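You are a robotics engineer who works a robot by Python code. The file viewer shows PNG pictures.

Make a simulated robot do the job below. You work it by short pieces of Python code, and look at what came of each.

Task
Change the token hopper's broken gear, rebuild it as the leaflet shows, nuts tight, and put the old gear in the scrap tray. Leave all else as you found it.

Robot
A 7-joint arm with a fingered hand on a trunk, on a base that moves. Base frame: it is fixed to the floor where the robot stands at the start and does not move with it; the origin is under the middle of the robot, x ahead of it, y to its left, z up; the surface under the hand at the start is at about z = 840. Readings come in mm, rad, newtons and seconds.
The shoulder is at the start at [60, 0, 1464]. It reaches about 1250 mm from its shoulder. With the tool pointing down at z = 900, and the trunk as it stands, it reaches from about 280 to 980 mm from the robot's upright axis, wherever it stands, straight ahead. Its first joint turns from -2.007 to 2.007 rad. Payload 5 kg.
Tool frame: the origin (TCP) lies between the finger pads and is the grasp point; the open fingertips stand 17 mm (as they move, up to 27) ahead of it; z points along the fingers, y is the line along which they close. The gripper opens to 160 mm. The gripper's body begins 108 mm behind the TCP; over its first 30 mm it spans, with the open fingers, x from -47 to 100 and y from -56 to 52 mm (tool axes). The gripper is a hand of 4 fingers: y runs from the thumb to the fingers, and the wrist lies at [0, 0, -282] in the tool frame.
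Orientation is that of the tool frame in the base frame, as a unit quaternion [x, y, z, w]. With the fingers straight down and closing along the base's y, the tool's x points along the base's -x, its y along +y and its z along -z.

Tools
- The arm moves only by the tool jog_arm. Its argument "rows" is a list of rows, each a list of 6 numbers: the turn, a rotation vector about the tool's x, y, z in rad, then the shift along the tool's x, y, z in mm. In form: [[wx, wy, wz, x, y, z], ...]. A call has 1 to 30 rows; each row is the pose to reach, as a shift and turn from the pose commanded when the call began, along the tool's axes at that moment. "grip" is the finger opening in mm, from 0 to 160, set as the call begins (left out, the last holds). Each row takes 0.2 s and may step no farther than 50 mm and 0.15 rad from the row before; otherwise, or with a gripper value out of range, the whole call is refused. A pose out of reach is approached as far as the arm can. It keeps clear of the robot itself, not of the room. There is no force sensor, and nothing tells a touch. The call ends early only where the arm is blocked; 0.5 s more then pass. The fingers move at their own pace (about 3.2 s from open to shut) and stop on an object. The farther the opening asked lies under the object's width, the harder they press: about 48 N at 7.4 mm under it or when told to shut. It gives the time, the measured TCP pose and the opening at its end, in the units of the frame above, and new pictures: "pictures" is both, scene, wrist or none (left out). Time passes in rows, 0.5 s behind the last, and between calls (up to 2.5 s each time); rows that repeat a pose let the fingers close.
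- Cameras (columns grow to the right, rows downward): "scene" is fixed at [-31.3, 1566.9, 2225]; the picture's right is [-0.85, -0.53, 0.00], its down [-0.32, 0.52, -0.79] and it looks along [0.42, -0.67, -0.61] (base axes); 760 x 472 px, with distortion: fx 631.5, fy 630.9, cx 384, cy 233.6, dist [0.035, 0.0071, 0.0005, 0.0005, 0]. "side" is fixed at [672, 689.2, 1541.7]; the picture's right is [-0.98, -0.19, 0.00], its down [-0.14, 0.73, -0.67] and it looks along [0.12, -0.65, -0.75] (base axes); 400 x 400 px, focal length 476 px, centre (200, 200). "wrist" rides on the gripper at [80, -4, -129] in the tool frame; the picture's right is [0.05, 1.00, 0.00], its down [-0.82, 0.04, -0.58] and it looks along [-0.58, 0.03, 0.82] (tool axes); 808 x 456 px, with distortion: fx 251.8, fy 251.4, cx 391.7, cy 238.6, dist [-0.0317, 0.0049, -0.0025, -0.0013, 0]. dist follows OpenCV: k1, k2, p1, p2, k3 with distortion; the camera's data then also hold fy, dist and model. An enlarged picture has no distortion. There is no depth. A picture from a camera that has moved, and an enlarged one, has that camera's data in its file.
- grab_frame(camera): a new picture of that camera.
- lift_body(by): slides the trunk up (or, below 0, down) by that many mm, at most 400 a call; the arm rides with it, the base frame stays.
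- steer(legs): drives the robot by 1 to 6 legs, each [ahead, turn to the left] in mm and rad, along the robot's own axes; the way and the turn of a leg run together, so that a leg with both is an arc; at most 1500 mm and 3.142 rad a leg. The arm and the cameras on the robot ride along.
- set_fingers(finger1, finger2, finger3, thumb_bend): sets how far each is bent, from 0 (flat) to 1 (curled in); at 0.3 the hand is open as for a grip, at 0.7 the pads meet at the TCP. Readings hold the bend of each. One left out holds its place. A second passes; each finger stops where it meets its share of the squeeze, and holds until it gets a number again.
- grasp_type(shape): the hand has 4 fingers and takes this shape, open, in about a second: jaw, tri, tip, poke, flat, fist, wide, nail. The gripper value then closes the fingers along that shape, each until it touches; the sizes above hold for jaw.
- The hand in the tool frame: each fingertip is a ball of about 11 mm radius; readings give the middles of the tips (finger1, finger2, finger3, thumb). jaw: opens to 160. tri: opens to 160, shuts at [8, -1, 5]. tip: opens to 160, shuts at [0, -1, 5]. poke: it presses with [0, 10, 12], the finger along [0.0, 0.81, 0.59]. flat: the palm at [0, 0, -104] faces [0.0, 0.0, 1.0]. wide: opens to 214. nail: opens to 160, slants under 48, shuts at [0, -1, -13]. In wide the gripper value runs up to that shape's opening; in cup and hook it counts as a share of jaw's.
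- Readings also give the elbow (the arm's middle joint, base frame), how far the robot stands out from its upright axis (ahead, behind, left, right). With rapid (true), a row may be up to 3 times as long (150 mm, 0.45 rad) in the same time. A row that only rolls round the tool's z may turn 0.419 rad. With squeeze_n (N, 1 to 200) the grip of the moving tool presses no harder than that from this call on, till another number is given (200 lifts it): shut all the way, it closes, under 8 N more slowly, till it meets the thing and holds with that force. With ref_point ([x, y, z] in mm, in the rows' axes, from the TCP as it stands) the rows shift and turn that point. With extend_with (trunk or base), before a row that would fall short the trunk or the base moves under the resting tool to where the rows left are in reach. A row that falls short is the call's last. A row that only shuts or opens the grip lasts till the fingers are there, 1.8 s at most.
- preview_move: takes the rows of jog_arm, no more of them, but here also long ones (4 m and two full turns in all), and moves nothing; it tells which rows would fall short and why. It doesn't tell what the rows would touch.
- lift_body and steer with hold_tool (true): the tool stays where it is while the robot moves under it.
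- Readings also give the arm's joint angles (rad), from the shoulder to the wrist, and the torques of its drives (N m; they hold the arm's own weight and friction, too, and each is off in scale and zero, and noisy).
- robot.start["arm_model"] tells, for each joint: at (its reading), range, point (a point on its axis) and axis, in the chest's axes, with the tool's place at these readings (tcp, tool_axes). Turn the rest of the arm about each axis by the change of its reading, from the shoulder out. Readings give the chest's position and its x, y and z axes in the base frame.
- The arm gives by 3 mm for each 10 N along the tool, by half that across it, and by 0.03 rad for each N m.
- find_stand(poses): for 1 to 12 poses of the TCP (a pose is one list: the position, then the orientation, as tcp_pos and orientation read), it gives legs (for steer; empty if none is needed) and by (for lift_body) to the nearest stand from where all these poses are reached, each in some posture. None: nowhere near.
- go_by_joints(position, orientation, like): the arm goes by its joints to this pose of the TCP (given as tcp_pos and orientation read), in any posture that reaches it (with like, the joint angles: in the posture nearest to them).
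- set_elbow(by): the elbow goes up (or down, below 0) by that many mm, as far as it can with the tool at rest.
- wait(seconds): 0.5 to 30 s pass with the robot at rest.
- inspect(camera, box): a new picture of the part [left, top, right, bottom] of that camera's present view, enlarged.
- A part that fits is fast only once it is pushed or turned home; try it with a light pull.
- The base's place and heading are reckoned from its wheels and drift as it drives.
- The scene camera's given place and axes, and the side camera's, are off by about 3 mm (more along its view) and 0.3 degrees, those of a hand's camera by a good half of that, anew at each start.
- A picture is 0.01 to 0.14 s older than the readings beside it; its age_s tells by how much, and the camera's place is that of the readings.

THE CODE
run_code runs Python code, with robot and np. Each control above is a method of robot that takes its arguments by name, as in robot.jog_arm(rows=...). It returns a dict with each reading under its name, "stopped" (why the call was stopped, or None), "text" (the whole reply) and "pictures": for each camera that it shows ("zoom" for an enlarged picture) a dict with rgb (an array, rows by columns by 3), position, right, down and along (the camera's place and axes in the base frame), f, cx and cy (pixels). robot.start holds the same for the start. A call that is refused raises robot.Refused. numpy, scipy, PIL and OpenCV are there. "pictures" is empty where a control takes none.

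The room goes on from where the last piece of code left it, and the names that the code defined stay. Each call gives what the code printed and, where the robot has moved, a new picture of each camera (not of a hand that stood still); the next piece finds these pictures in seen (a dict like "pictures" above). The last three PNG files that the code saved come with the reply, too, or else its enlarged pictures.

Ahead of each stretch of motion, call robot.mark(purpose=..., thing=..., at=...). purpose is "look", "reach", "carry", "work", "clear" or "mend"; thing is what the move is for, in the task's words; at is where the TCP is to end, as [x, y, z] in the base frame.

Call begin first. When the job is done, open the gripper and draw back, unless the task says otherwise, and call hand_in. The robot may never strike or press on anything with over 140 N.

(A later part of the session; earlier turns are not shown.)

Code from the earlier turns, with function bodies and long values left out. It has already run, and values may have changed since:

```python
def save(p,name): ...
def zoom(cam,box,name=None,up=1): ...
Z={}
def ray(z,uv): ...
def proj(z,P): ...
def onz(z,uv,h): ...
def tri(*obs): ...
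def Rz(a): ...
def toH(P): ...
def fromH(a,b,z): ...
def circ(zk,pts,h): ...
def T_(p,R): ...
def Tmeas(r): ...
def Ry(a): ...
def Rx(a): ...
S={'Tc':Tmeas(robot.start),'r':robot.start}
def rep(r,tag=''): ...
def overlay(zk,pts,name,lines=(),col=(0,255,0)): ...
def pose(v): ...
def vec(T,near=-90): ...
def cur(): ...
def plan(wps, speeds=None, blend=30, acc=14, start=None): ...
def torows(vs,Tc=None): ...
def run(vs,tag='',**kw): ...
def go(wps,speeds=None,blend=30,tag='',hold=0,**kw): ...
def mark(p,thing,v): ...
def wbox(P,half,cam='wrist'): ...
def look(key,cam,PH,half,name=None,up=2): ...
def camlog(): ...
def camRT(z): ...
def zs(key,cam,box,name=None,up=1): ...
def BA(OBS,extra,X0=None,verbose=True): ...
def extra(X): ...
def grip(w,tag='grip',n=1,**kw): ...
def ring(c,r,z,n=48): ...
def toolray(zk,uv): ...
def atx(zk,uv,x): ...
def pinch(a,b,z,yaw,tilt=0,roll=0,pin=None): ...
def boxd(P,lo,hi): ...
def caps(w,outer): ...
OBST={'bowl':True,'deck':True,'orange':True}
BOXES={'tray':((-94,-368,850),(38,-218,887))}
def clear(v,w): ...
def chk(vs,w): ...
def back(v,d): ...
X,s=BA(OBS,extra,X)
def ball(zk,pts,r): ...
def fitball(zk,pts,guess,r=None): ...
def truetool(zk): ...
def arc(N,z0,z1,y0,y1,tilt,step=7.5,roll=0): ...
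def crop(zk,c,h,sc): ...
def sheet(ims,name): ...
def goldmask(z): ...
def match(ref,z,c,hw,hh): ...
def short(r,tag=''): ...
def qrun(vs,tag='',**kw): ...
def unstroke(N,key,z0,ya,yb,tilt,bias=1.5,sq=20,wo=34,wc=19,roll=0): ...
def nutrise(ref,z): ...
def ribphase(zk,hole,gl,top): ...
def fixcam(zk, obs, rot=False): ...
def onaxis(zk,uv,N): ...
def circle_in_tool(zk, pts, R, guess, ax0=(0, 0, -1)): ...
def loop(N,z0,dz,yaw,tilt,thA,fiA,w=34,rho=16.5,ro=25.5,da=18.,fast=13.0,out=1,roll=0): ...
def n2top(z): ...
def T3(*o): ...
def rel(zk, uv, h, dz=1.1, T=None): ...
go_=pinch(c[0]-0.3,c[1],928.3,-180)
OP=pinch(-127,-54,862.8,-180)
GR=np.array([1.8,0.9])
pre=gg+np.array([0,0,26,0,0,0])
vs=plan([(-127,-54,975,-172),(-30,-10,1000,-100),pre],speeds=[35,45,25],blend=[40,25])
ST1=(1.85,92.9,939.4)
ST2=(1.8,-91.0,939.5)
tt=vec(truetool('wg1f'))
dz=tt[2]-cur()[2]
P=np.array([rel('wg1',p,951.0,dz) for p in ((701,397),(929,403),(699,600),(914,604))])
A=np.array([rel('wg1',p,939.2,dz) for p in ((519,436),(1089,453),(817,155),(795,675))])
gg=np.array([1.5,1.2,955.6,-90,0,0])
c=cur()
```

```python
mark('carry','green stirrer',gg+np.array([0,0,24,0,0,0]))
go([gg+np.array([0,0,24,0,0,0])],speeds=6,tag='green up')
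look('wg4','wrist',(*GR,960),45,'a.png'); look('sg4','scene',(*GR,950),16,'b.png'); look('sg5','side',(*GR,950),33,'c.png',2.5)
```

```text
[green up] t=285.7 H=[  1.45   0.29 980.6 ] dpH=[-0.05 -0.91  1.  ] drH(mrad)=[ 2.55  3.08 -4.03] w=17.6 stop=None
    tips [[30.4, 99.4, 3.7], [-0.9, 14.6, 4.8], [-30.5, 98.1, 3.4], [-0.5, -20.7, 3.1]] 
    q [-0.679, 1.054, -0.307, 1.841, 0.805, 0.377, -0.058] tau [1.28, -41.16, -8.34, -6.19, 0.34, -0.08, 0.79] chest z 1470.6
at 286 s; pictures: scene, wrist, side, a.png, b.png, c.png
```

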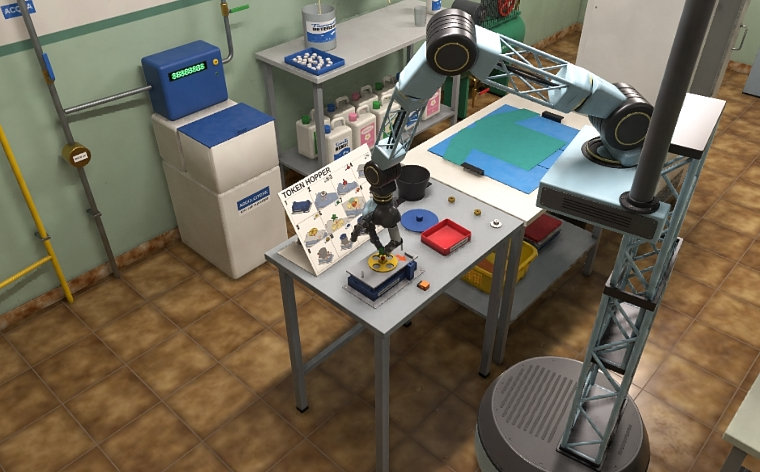

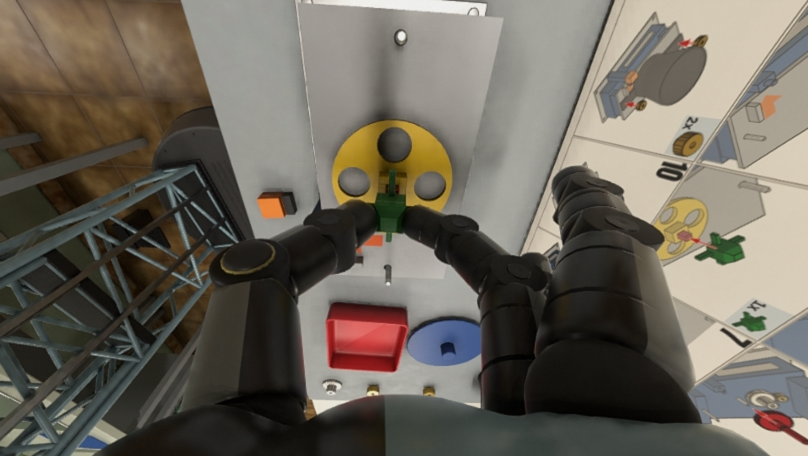

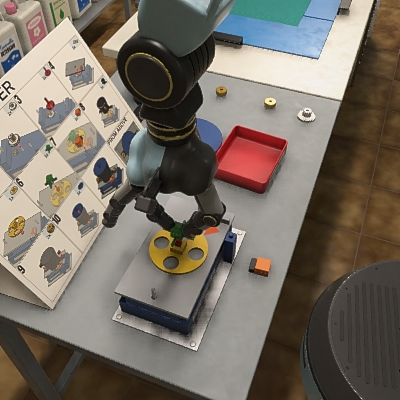

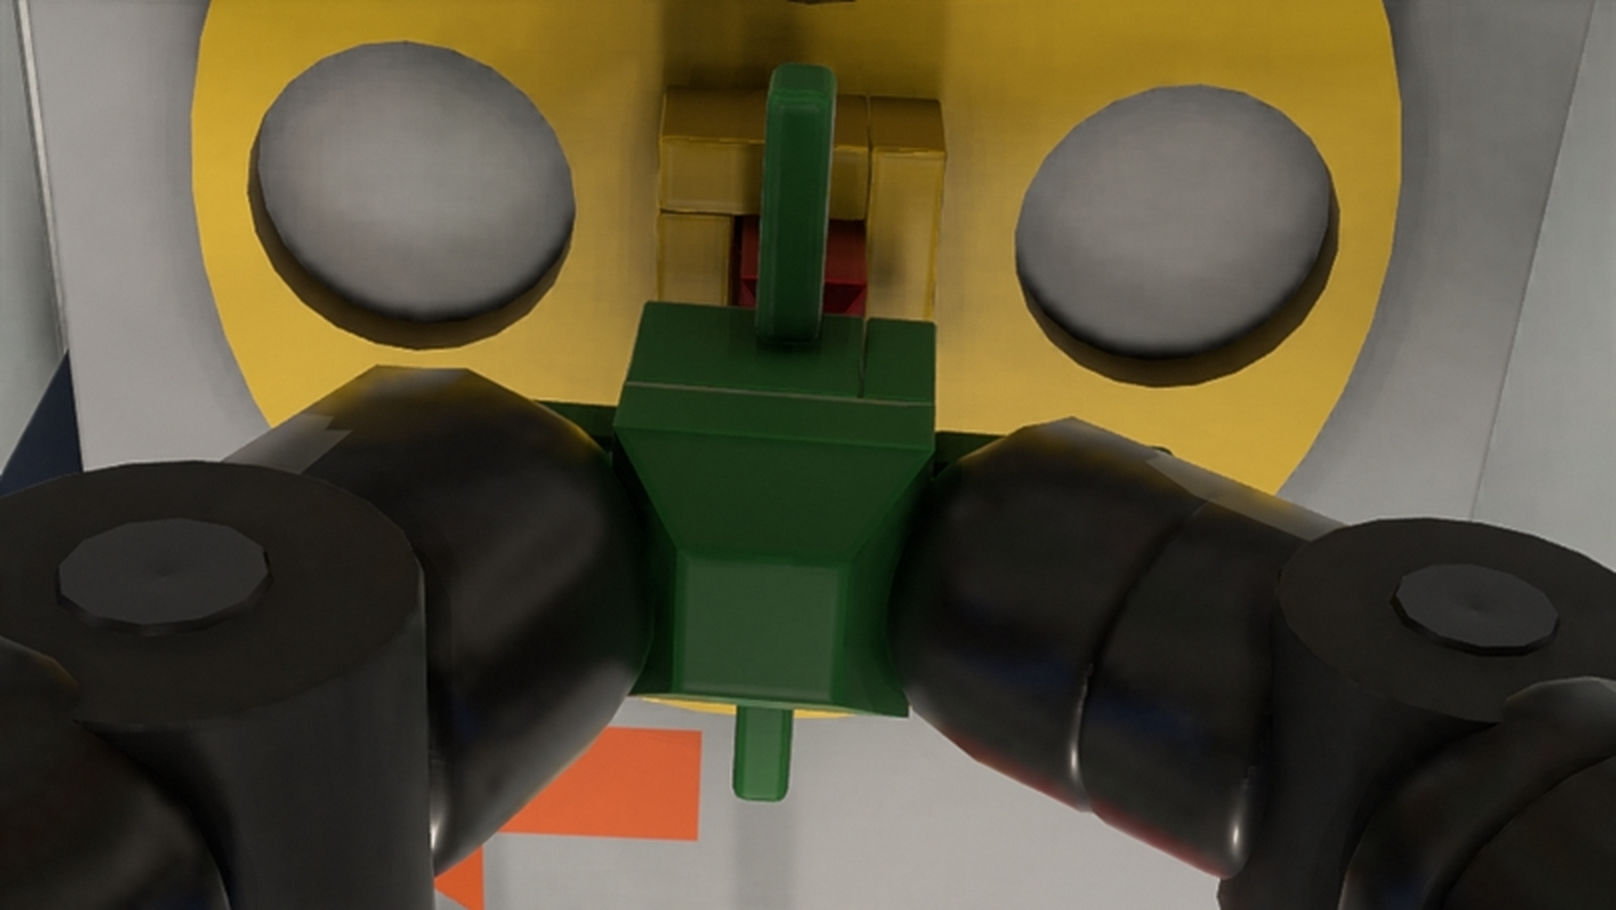

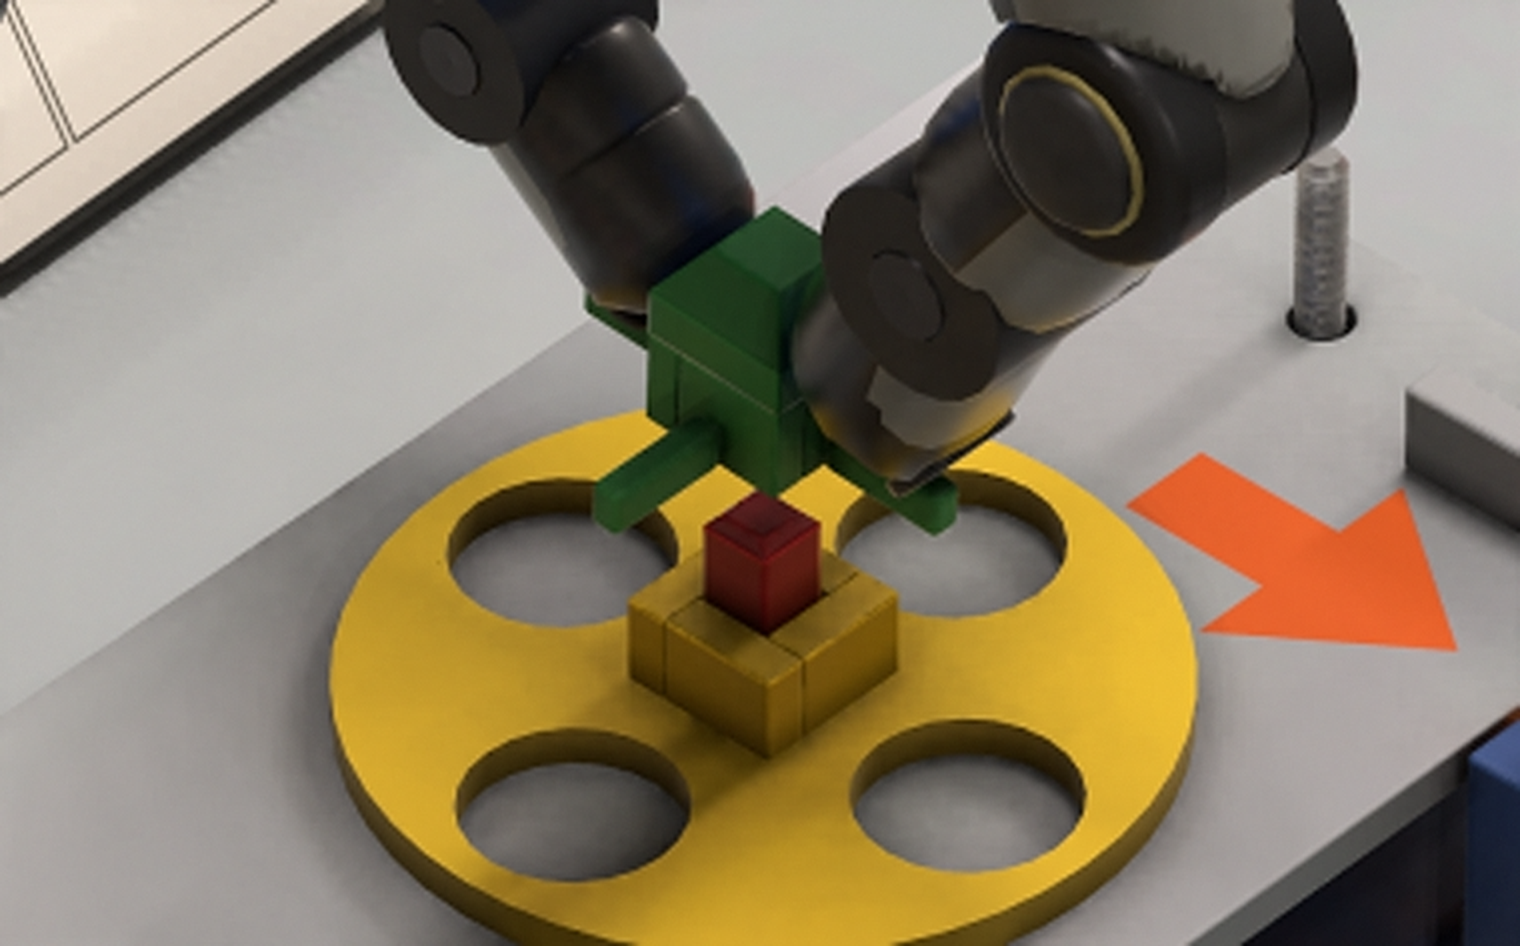

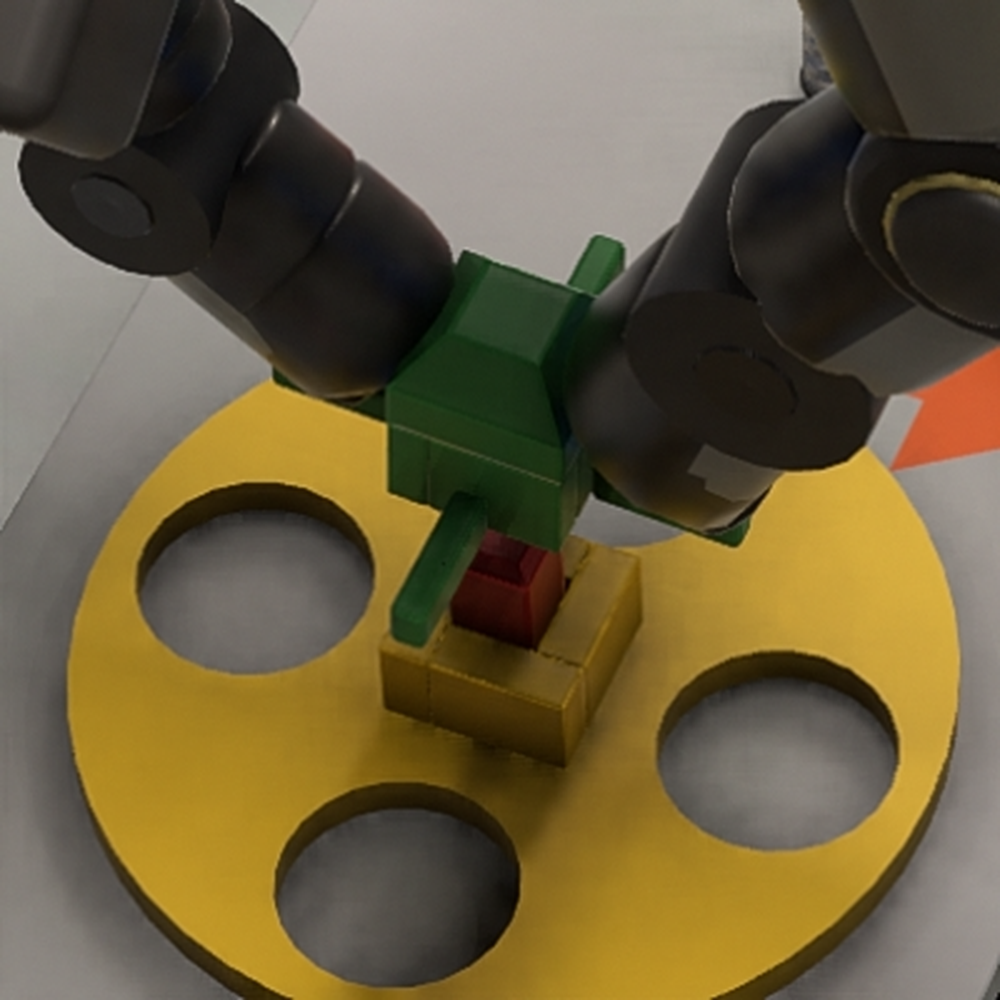

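```python
GP=np.array([44,-174,872.3,-90,0,0]); del BOXES['green']
vs=plan([(20,-110,985,-90),(44,-174,930,-90),GP],speeds=[40,40,16],blend=[35,25]); chk(vs,18)
mark('carry','green stirrer',GP)
run(vs,'green down')
look('wg5','wrist',(44,-174,865),45,None)
mark('clear','green stirrer',GP+np.array([0,0,40,0,0,0]))
print(qrun([GP,GP,GP+np.array([0,0,1,0,0,0]),GP+np.array([0,0,2.5,0,0,0])],'release',grip=32),S['r']['fingertips'])
look('wg6','wrist',(44,-174,865),45,'a.png')
pre=np.array([1.2,1.2,965,-90,0,0])
vs=plan([(44,-174,945,-90),(15,-80,990,-90),pre],speeds=[30,45,30],blend=[35,35]); chk(vs,32)
mark('reach','yellow disc',pre)
run(vs,'pre yellow',grip=31)
look('wy1','wrist',(*GR,930),55,'b.png'); zs('wy1f','wrist',[0,0,808,456],'c.png',2)
```

```text
10 rows; clearance bowl,deck,orange,rib,leaflet,table,boxes [1009.    40.1   50.2   42.7    8.1    4.3   31.5] [0 4 1 2 9 9 9]
[green down] t=288.1 H=[  42.96 -173.62  874.4 ] dpH=[-1.04  0.38  2.1 ] drH(mrad)=[ 1.01  4.36 -4.03] w=17.6 stop=None
    tips [[30.4, 99.4, 3.7], [0.5, 15.6, 5.6], [-30.5, 98.1, 3.4], [-0.5, -20.7, 3.1]] 
    q [-0.239, 1.211, -0.119, 1.824, 0.792, 0.157, -0.401] tau [1.43, -41.12, -4.97, -3.26, 0.34, -0.26, 0.7] chest z 1472.6
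dp=[ 0.72 -0.31  1.4 ] drz=-4 w=32.2 tau7=0.78 [[29.9, 121.6, -11.8], [0.0, 26.6, 7.1], [-30.6, 124.4, -13.9], [0.1, -29.2, 3.9]]
10 rows; clearance bowl,deck,orange,rib,leaflet,table,boxes [1009.    32.    40.3   41.8   14.2   16.1   32.4] [0 9 7 5 0 0 0]
[pre yellow] t=292.6 H=[  1.95   0.89 966.1 ] dpH=[ 0.75 -0.31  1.1 ] drH(mrad)=[ 1.01  4.36 -4.03] w=31.5 stop=None
    tips [[29.7, 118.9, -9.9], [0.0, 26.6, 7.1], [-29.3, 123.6, -14.7], [0.2, -27.8, 3.9]] 
    q [-0.677, 1.087, -0.304, 1.822, 0.831, 0.37, -0.077] tau [1.33, -42.82, -8.18, -5.49, 0.51, -0.19, 0.76] chest z 1470.0
at 293 s; pictures: scene, wrist, side, a.png, b.png, c.png
```

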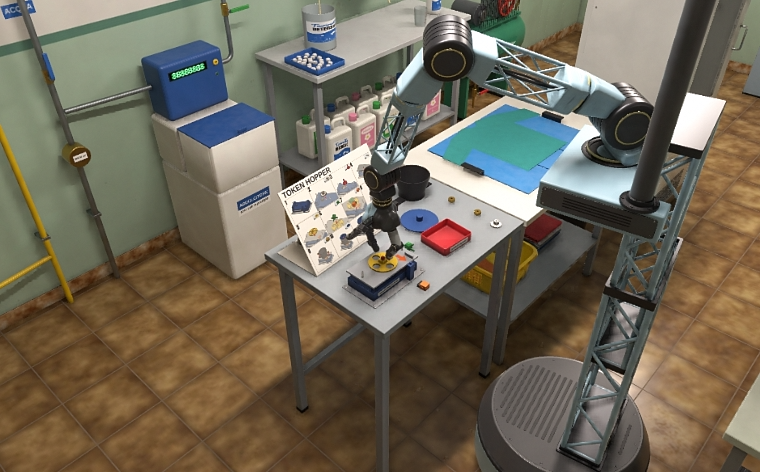

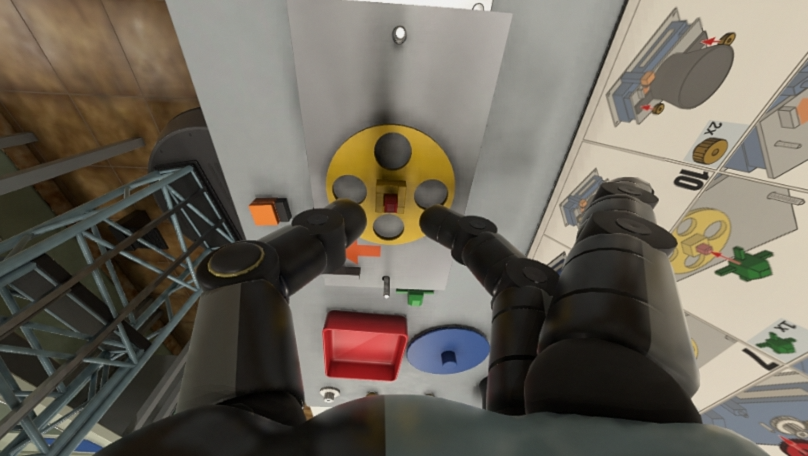

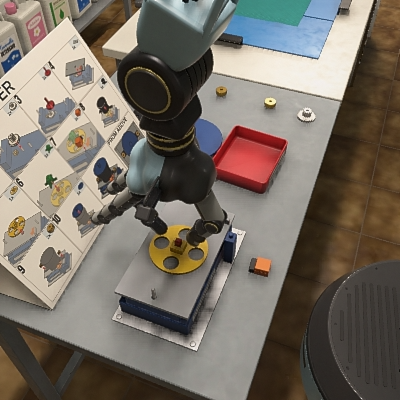

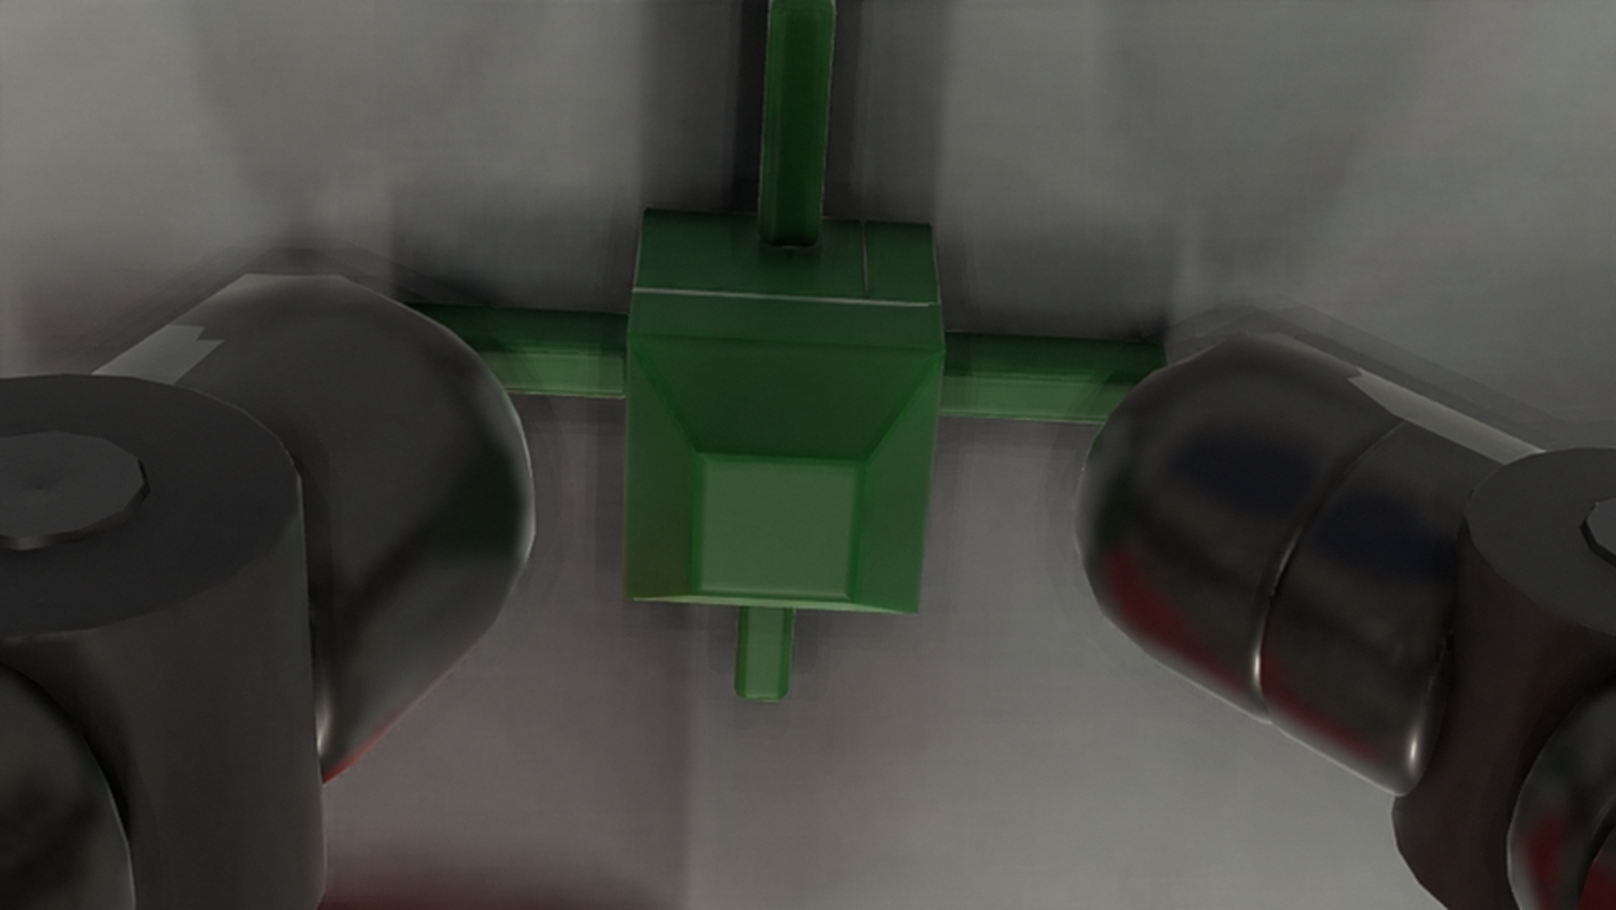

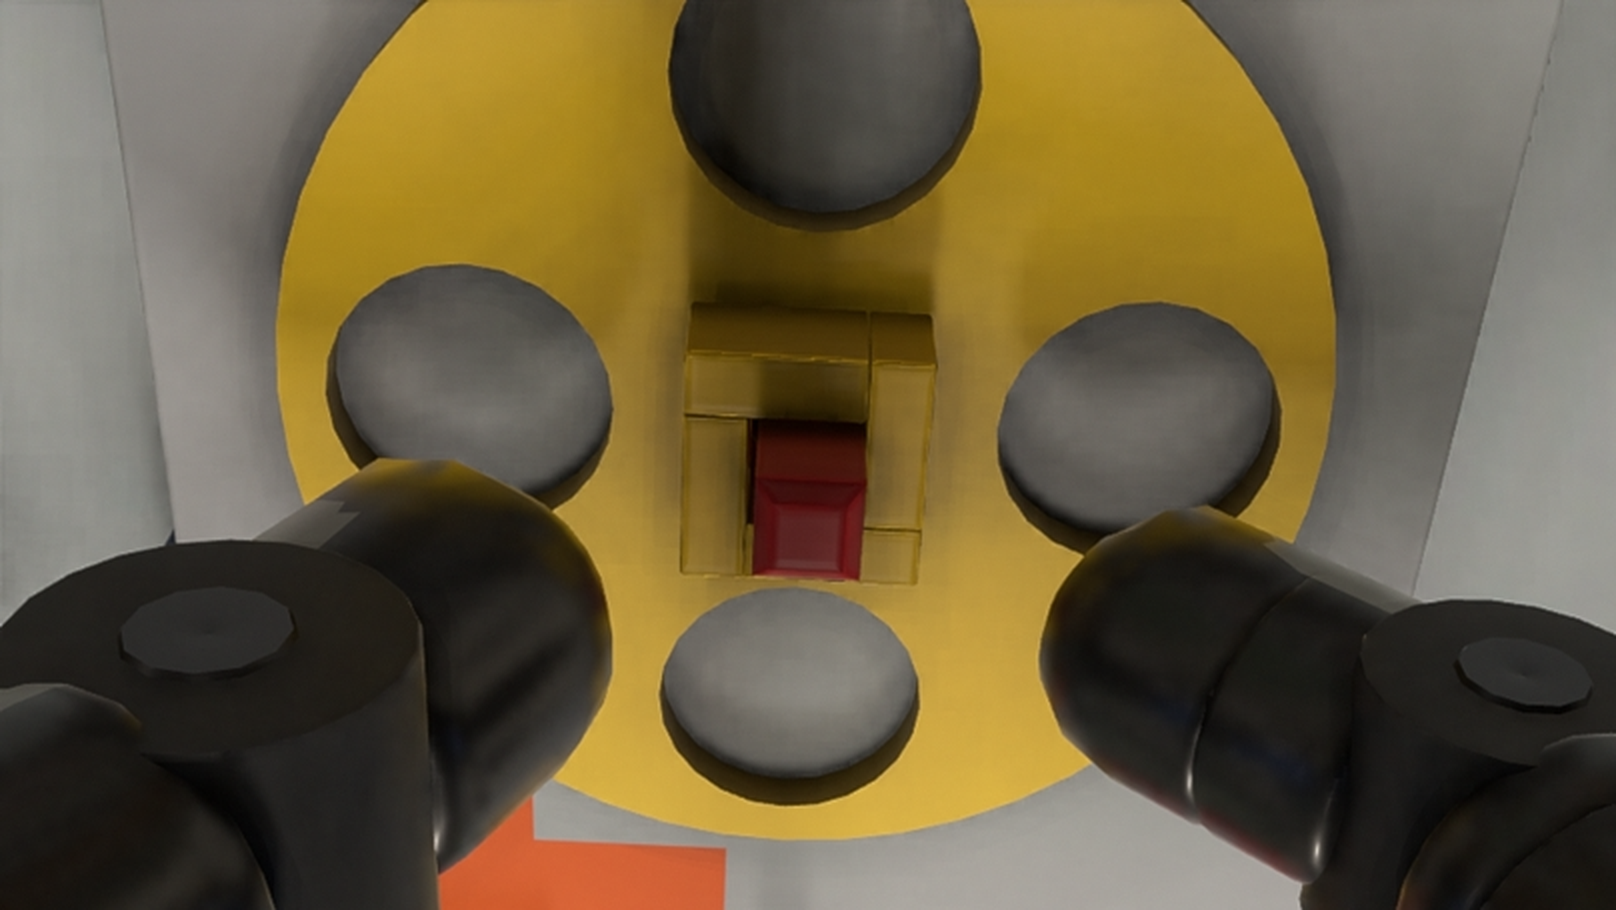

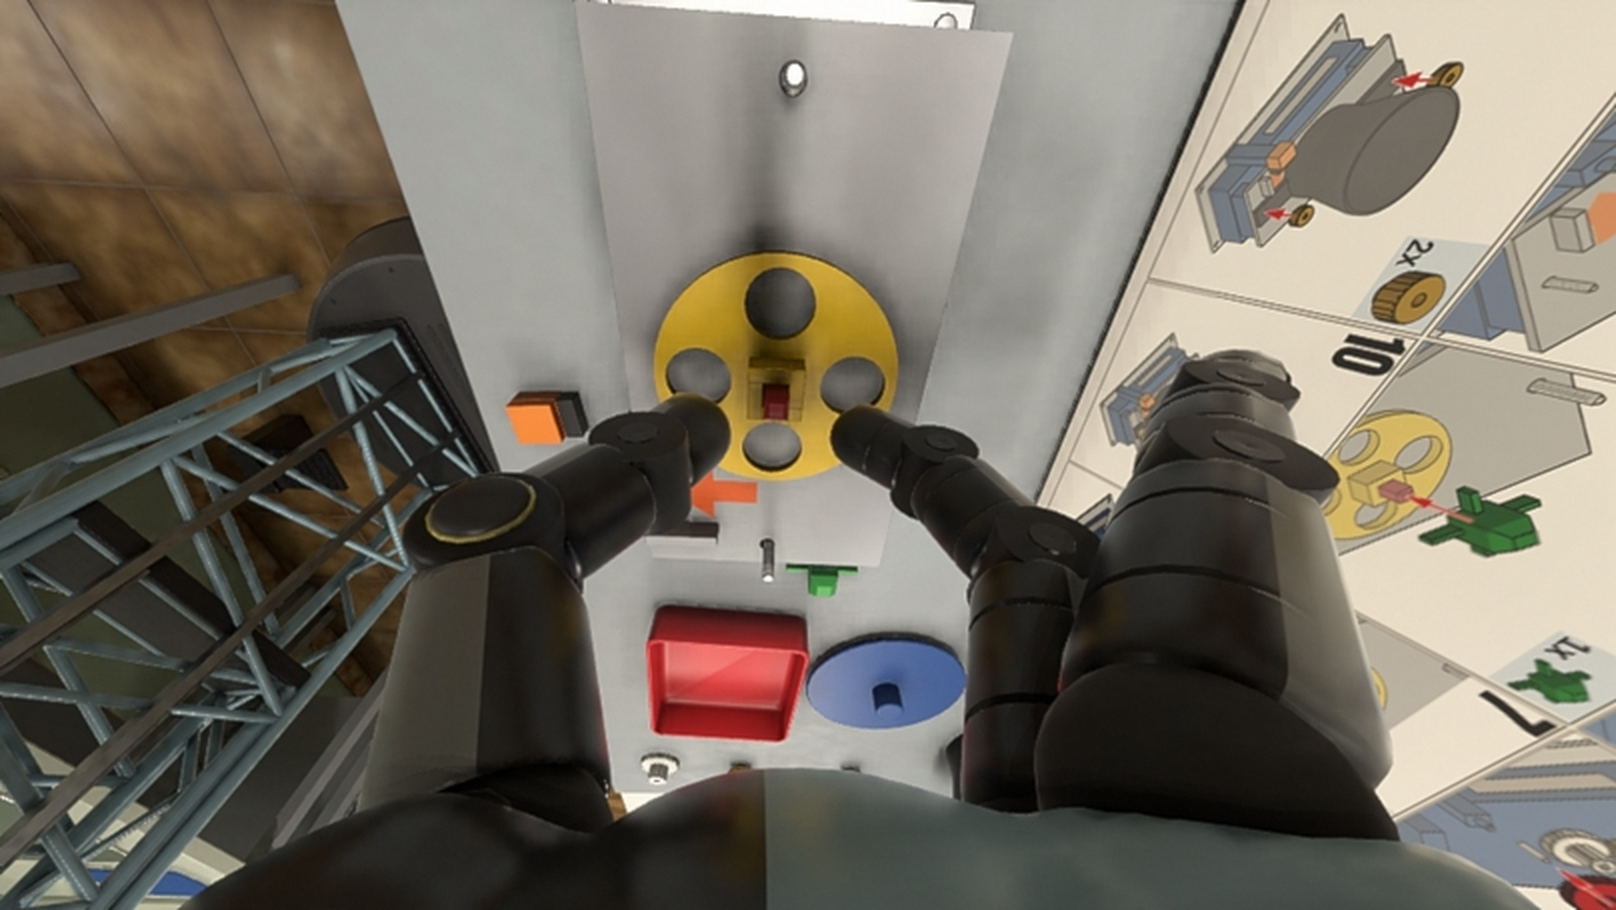

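```python
print(cur())
print(X)
print(list(Z.keys()))
```

```text
[  1.2   1.2 965.  -90.    0.    0. ]
{'knob': array([ 792.85,  256.01, 1030.96]), 'nut1': array([810.04, 346.5 , 939.41]), 'scrA': array([869.34, 358.22, 856.68]), 'scrB': array([745.53, 381.34, 856.56]), 'scrC': array([703.06, 157.24, 856.66]), 'deckN': array([753.81, 370.14, 917.1 ]), 'deckL': array([871.07, 348.19, 917.11]), 'deckR': array([714.56, 163.9 , 917.18]), 'o1': array([721.89, 203.41, 938.18]), 'o2': array([700.1 , 207.79, 938.41]), 'o3': array([703.51, 231.07, 939.12]), 'o4': array([726.54, 226.34, 938.46]), 'baseN': array([737.48, 389.98, 855.3 ]), 'gear': array([ 598.03, -205.85,  870.67]), 'tFR': array([ 520.4 , -279.93,  849.72]), 'tFL': array([660.61, 461.99, 848.72]), 'tBR': array([1066.14, -382.53,  849.44]), 'mat': array([ 575.34, -464.98,  845.54]), 'f2a': array([ 558.77, -154.78, 1134.38]), 'f2b': array([ 558.81, -149.86, 1123.11]), 'f3a': array([ 588.99, -154.27, 1134.67]), 'f3b': array([ 589.08, -150.19, 1122.89]), 'f1a': array([ 528.49, -154.75, 1134.35]), 'f1b': array([ 528.59, -150.33, 1122.85]), 'nut2': array([775.9 , 165.55, 939.41]), 'ear1N': array([796.97, 361.82, 923.11]), 'ear1L': array([827.82, 356.06, 923.49])}
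['sc_h', 'si_h', 'w_all', 'sc_g', 'si_g', 'sc_t', 'sc_hand', 'si_hand', 'w_full', 'si_full', 'w1a', 'w1b', 'w2', 'sc2', 'si2', 'w2a', 'w2b', 'w2c', 'w3', 'sc3', 'si3', 'w4', 'sc4', 'si4', 'w5', 'w5a', 'sc5', 'w6a', 'w6b', 'w6c', 'n1ref', 'n1_0', 'n1_1', 'n1_x', 'n1ref2', 'ra', 'rb', 'pa', 'pb', 'pc', 'w7', 'sc7', 'w7in', 'w7o', 'si7', 'w8a', 'w8b', 'w8c', 'n2a', 's2a', 'n2b', 's2b', 'wg', 'w9', 'sc9', 'wb0', 'wb0e', 'wb1e', 'scb1', 'scb2', 'sch', 'sih', 'wbp', 'wo1', 'wo1f', 'wo2', 'wo3', 'sco', 'wo4', 'wo5', 'wg1', 'wg1f', 'wg2', 'sg2', 'sg3', 'wg3', 'wg4', 'sg4', 'sg5', 'wg5', 'wg6', 'wy1', 'wy1f']
at 293 s; pictures: none, as the robot has not moved
```

```python
c=[(687,352),(936,365),(681,573),(918,584)]
print([np.round(rel('wy1',p,934.5),1) for p in c]); print(np.mean([rel('wy1',p,934.5) for p in c],0))
print(rel('wy1',(808,540),946))
print(rel('wy1f',(794,74),939.4),rel('wy1f',(768,577),939.4))
overlay('wy1',[],'a.png'); overlay('wy1f',[],'b.png')
look('sy1','side',(0,0,915),130,'c.png',1)
```

```text
[array([-10.2,  12.7, 934.5]), array([ 10.4,  12.6, 934.5]), array([-10.4,  -8.1, 934.5]), array([ 10.5,  -8.1, 934.5])]
[  0.07   2.27 934.5 ]
[  0.32   1.93 946.  ]
[  0.25  94.05 939.4 ] [  1.03 -90.26 939.4 ]
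at 293 s; pictures: a.png, b.png, c.png
```

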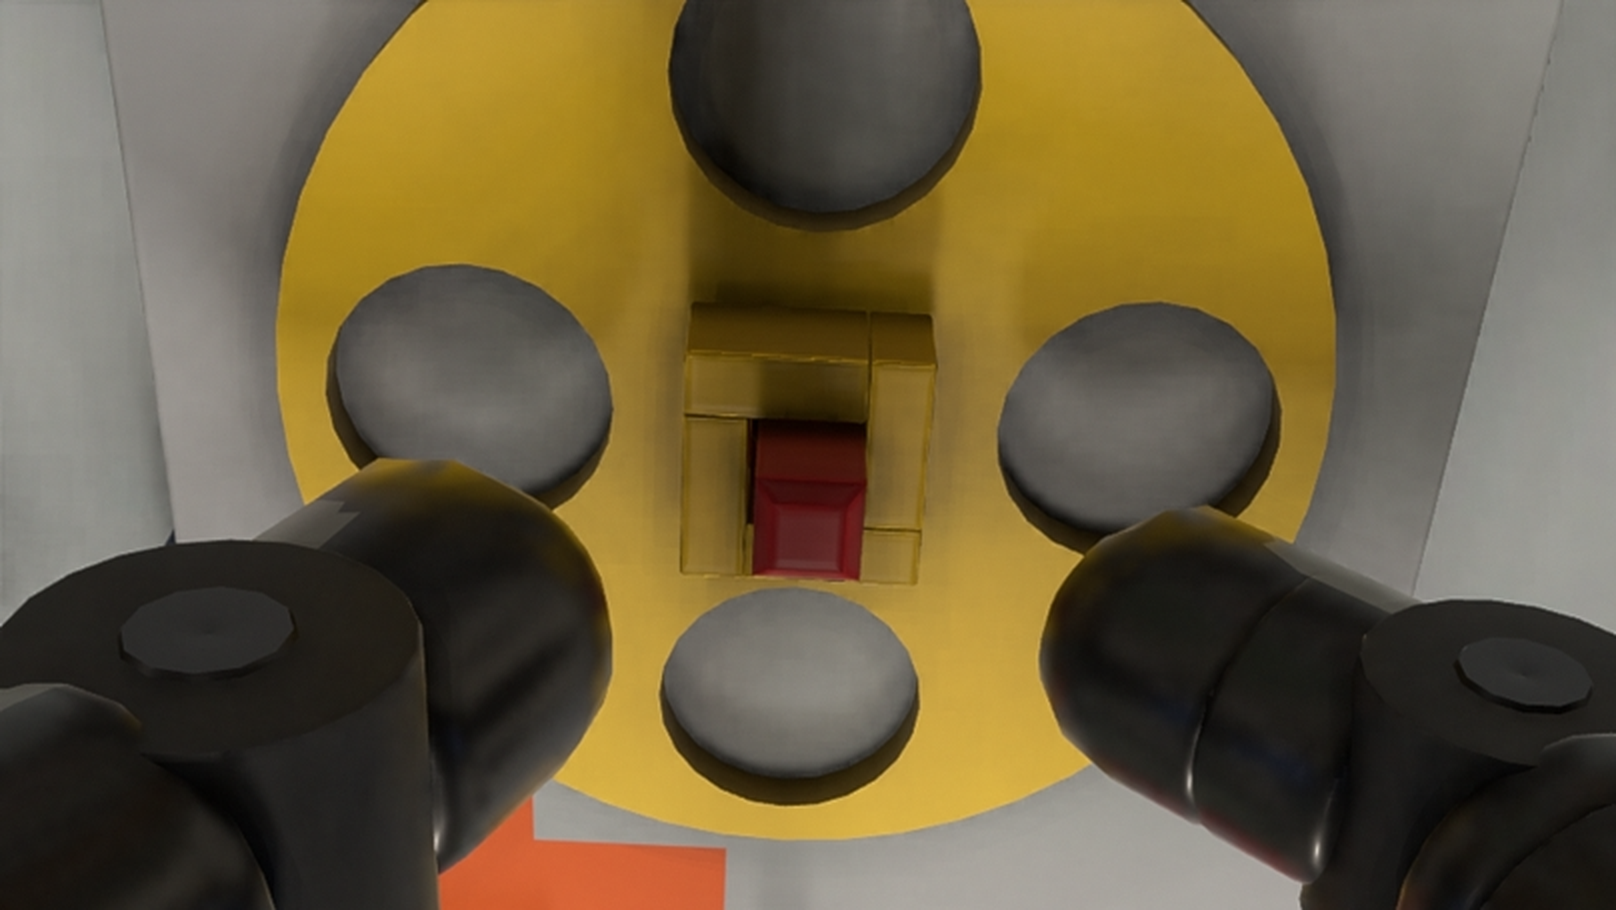

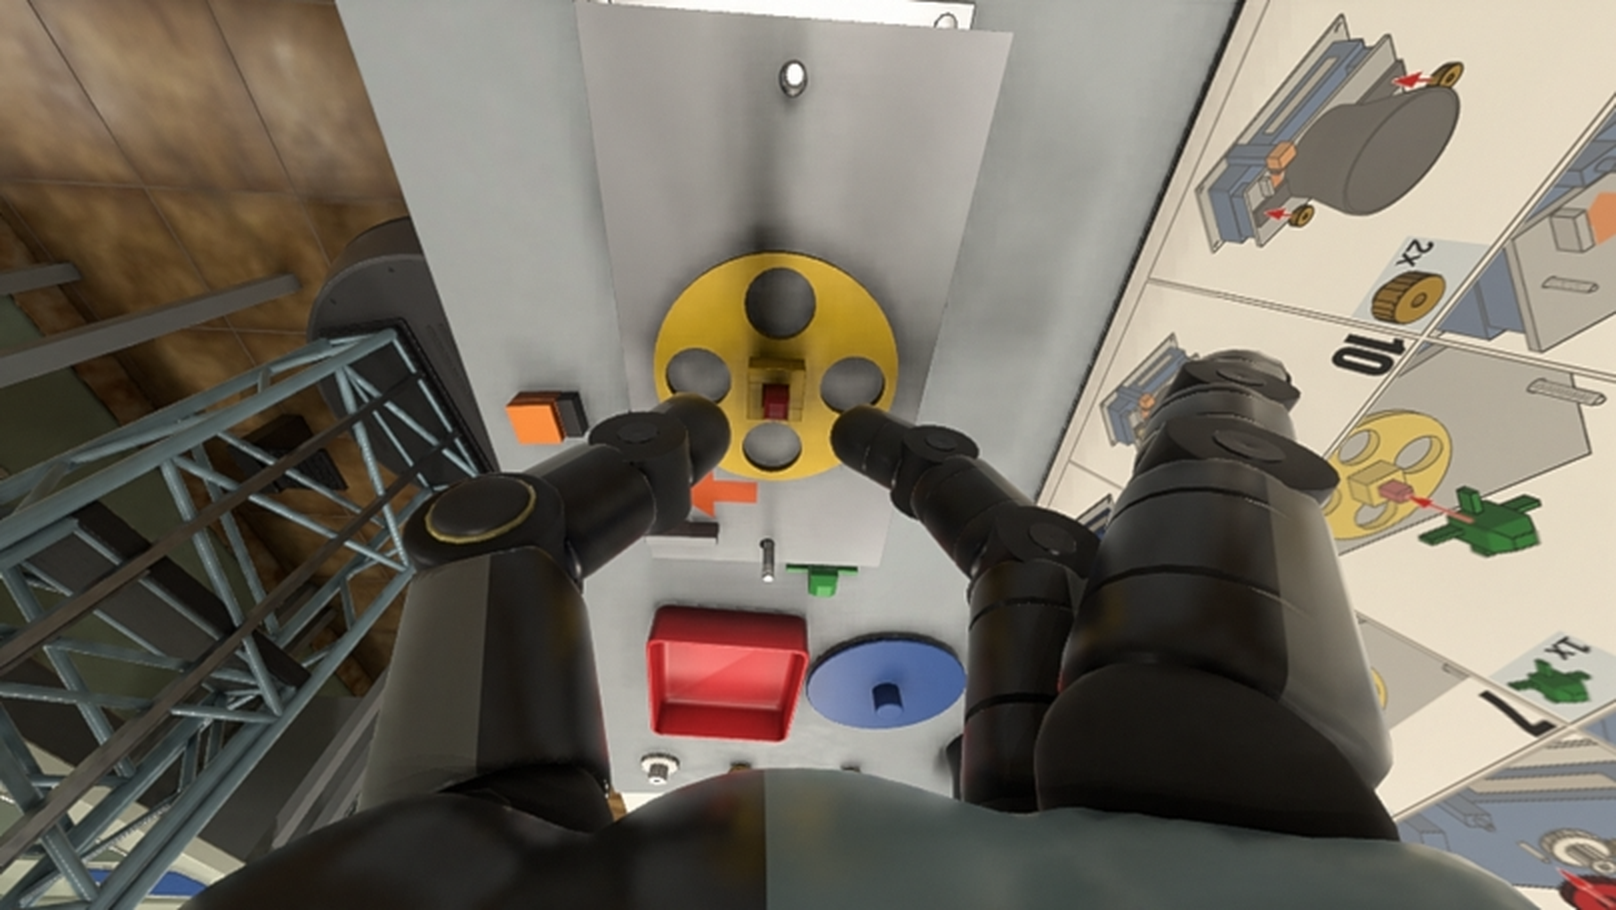

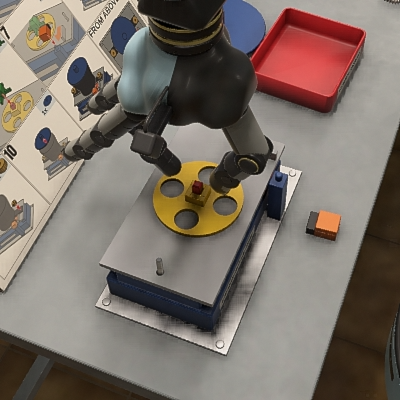

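```python
print([np.round(rel('wy1',p,923),1) for p in [(612,410),(336,380),(998,430),(1276,410)]])
YG=np.array([0.3,1.9,938.7,-90,0,0])
mark('reach','yellow disc',YG)
go([YG],[12],tag='yellow down')
grip(14,'yellow pinch',squeeze_n=16)
zs('wy2','wrist',[290,130,490,243],'a.png',2)
look('sy2','side',(0,0,930),45,'b.png',2)
```

```text
[array([-17.3,   1.8, 923. ]), array([-41.8,   3.5, 923. ]), array([ 17.5,   1.7, 923. ]), array([ 42.2,   4.9, 923. ])]
[yellow down] t=293.8 H=[  0.99   1.12 938.8 ] dpH=[ 0.69 -0.78  0.1 ] drH(mrad)=[-0.26  2.82 -4.03] w=31.5 stop=None
    tips [[29.7, 118.9, -9.9], [0.0, 26.6, 7.1], [-29.3, 123.6, -14.7], [0.2, -27.8, 3.9]] 
    q [-0.656, 1.127, -0.274, 1.799, 0.84, 0.337, -0.087] tau [1.81, -43.08, -7.55, -5.17, 0.53, -0.25, 0.72] chest z 1470.0
[yellow pinch] t=295.3 H=[  1.31   1.58 938.7 ] dpH=[ 1.01 -0.32  0.  ] drH(mrad)=[ 1.01  4.36 -4.03] w=18.5 stop=None
    tips [[29.2, 110.2, -2.9], [0.4, 17.3, 5.5], [-29.1, 110.1, -2.7], [0.5, -19.7, 2.2]] 
    q [-0.656, 1.129, -0.274, 1.799, 0.84, 0.339, -0.087] tau [1.6, -42.85, -7.38, -5.09, 0.49, -0.18, 0.76] chest z 1470.0
at 295 s; pictures: scene, wrist, side, a.png, b.png
```

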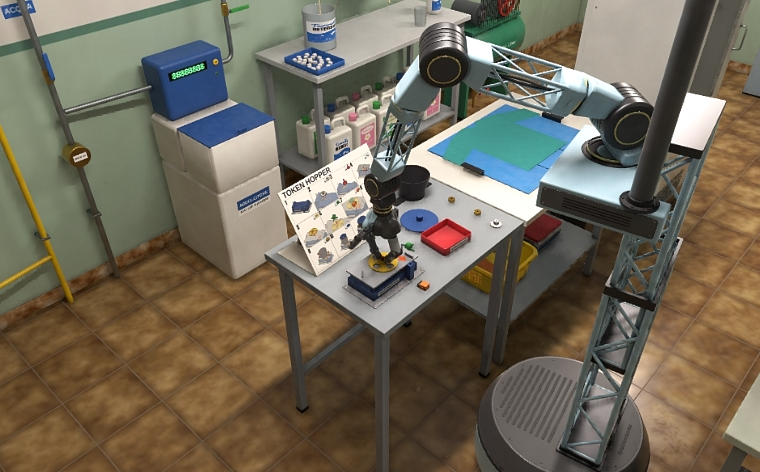

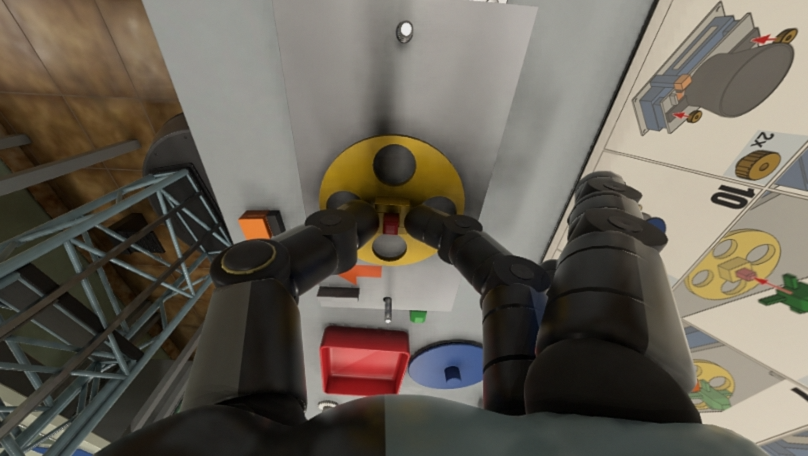

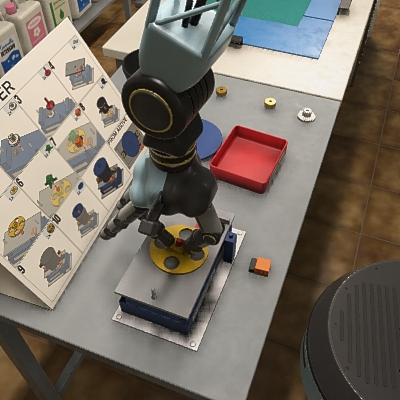

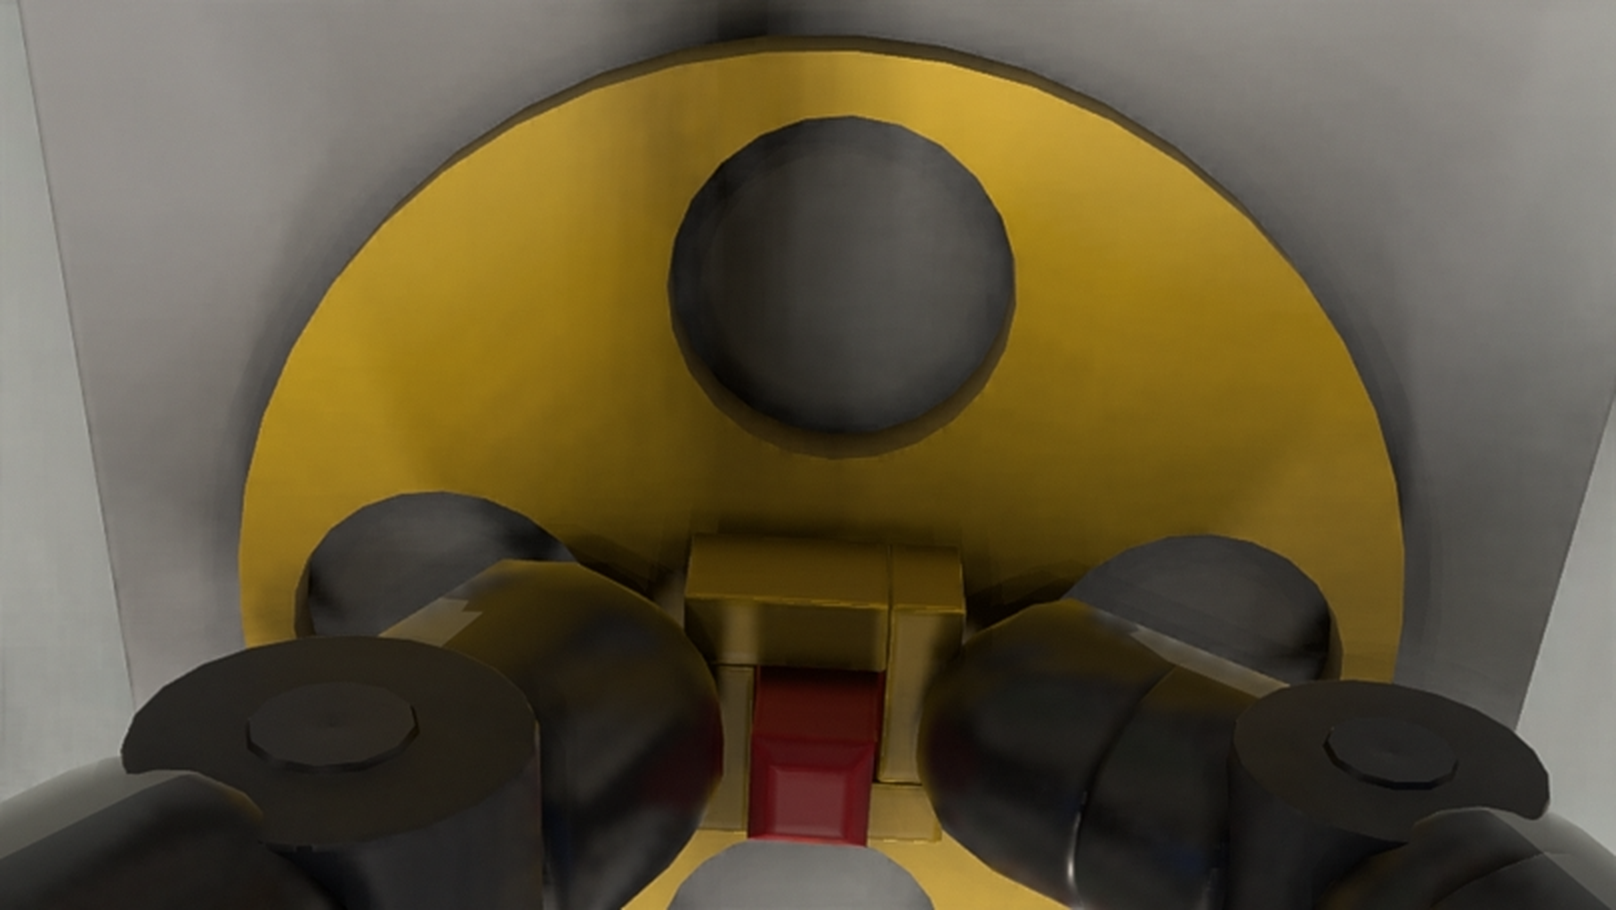

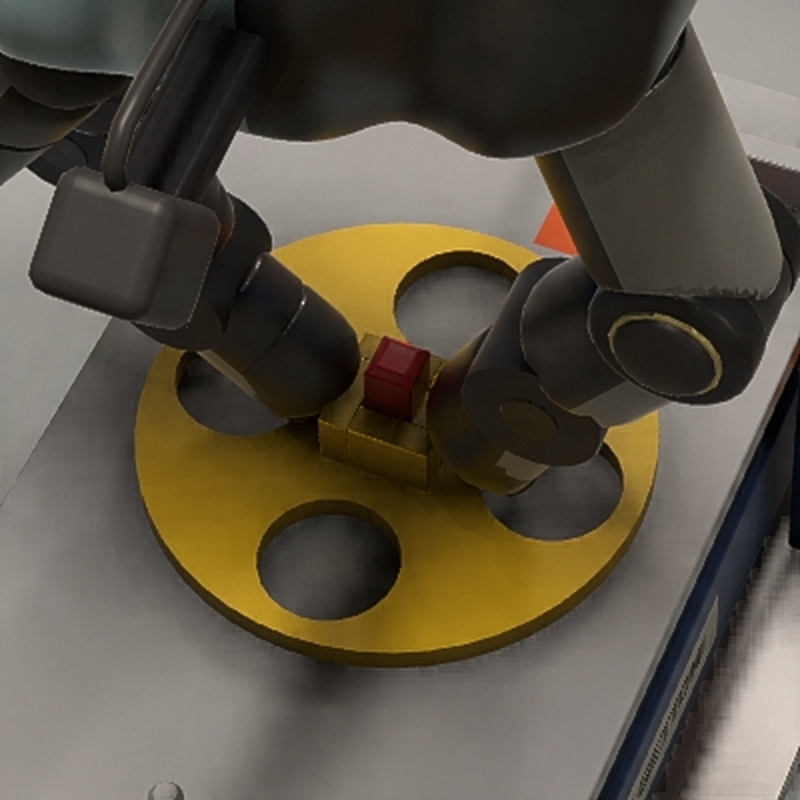

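```python
YP=np.array([-112,-172,872.3,-90,0,0])
mark('carry','yellow disc',YP)
v=YG.copy(); v[2]+=40
go([v],[9],tag='yellow up')
zs('wy3','wrist',[290,130,490,243],'a.png',2)
look('sy3','side',(0,0,945),55,'b.png',2)
```

```text
[yellow up] t=296.8 H=[ -0.56   1.23 979.4 ] dpH=[-0.86 -0.67  0.7 ] drH(mrad)=[-0.26  2.82 -4.03] w=18.4 stop=None
    tips [[29.3, 102.8, 2.4], [0.4, 17.3, 5.5], [-30.0, 95.3, 3.7], [0.5, -19.7, 2.2]] 
    q [-0.682, 1.058, -0.309, 1.84, 0.812, 0.377, -0.059] tau [1.89, -41.92, -8.4, -5.93, 0.38, -0.12, 0.77] chest z 1470.0
at 297 s; pictures: scene, wrist, side, a.png, b.png
```

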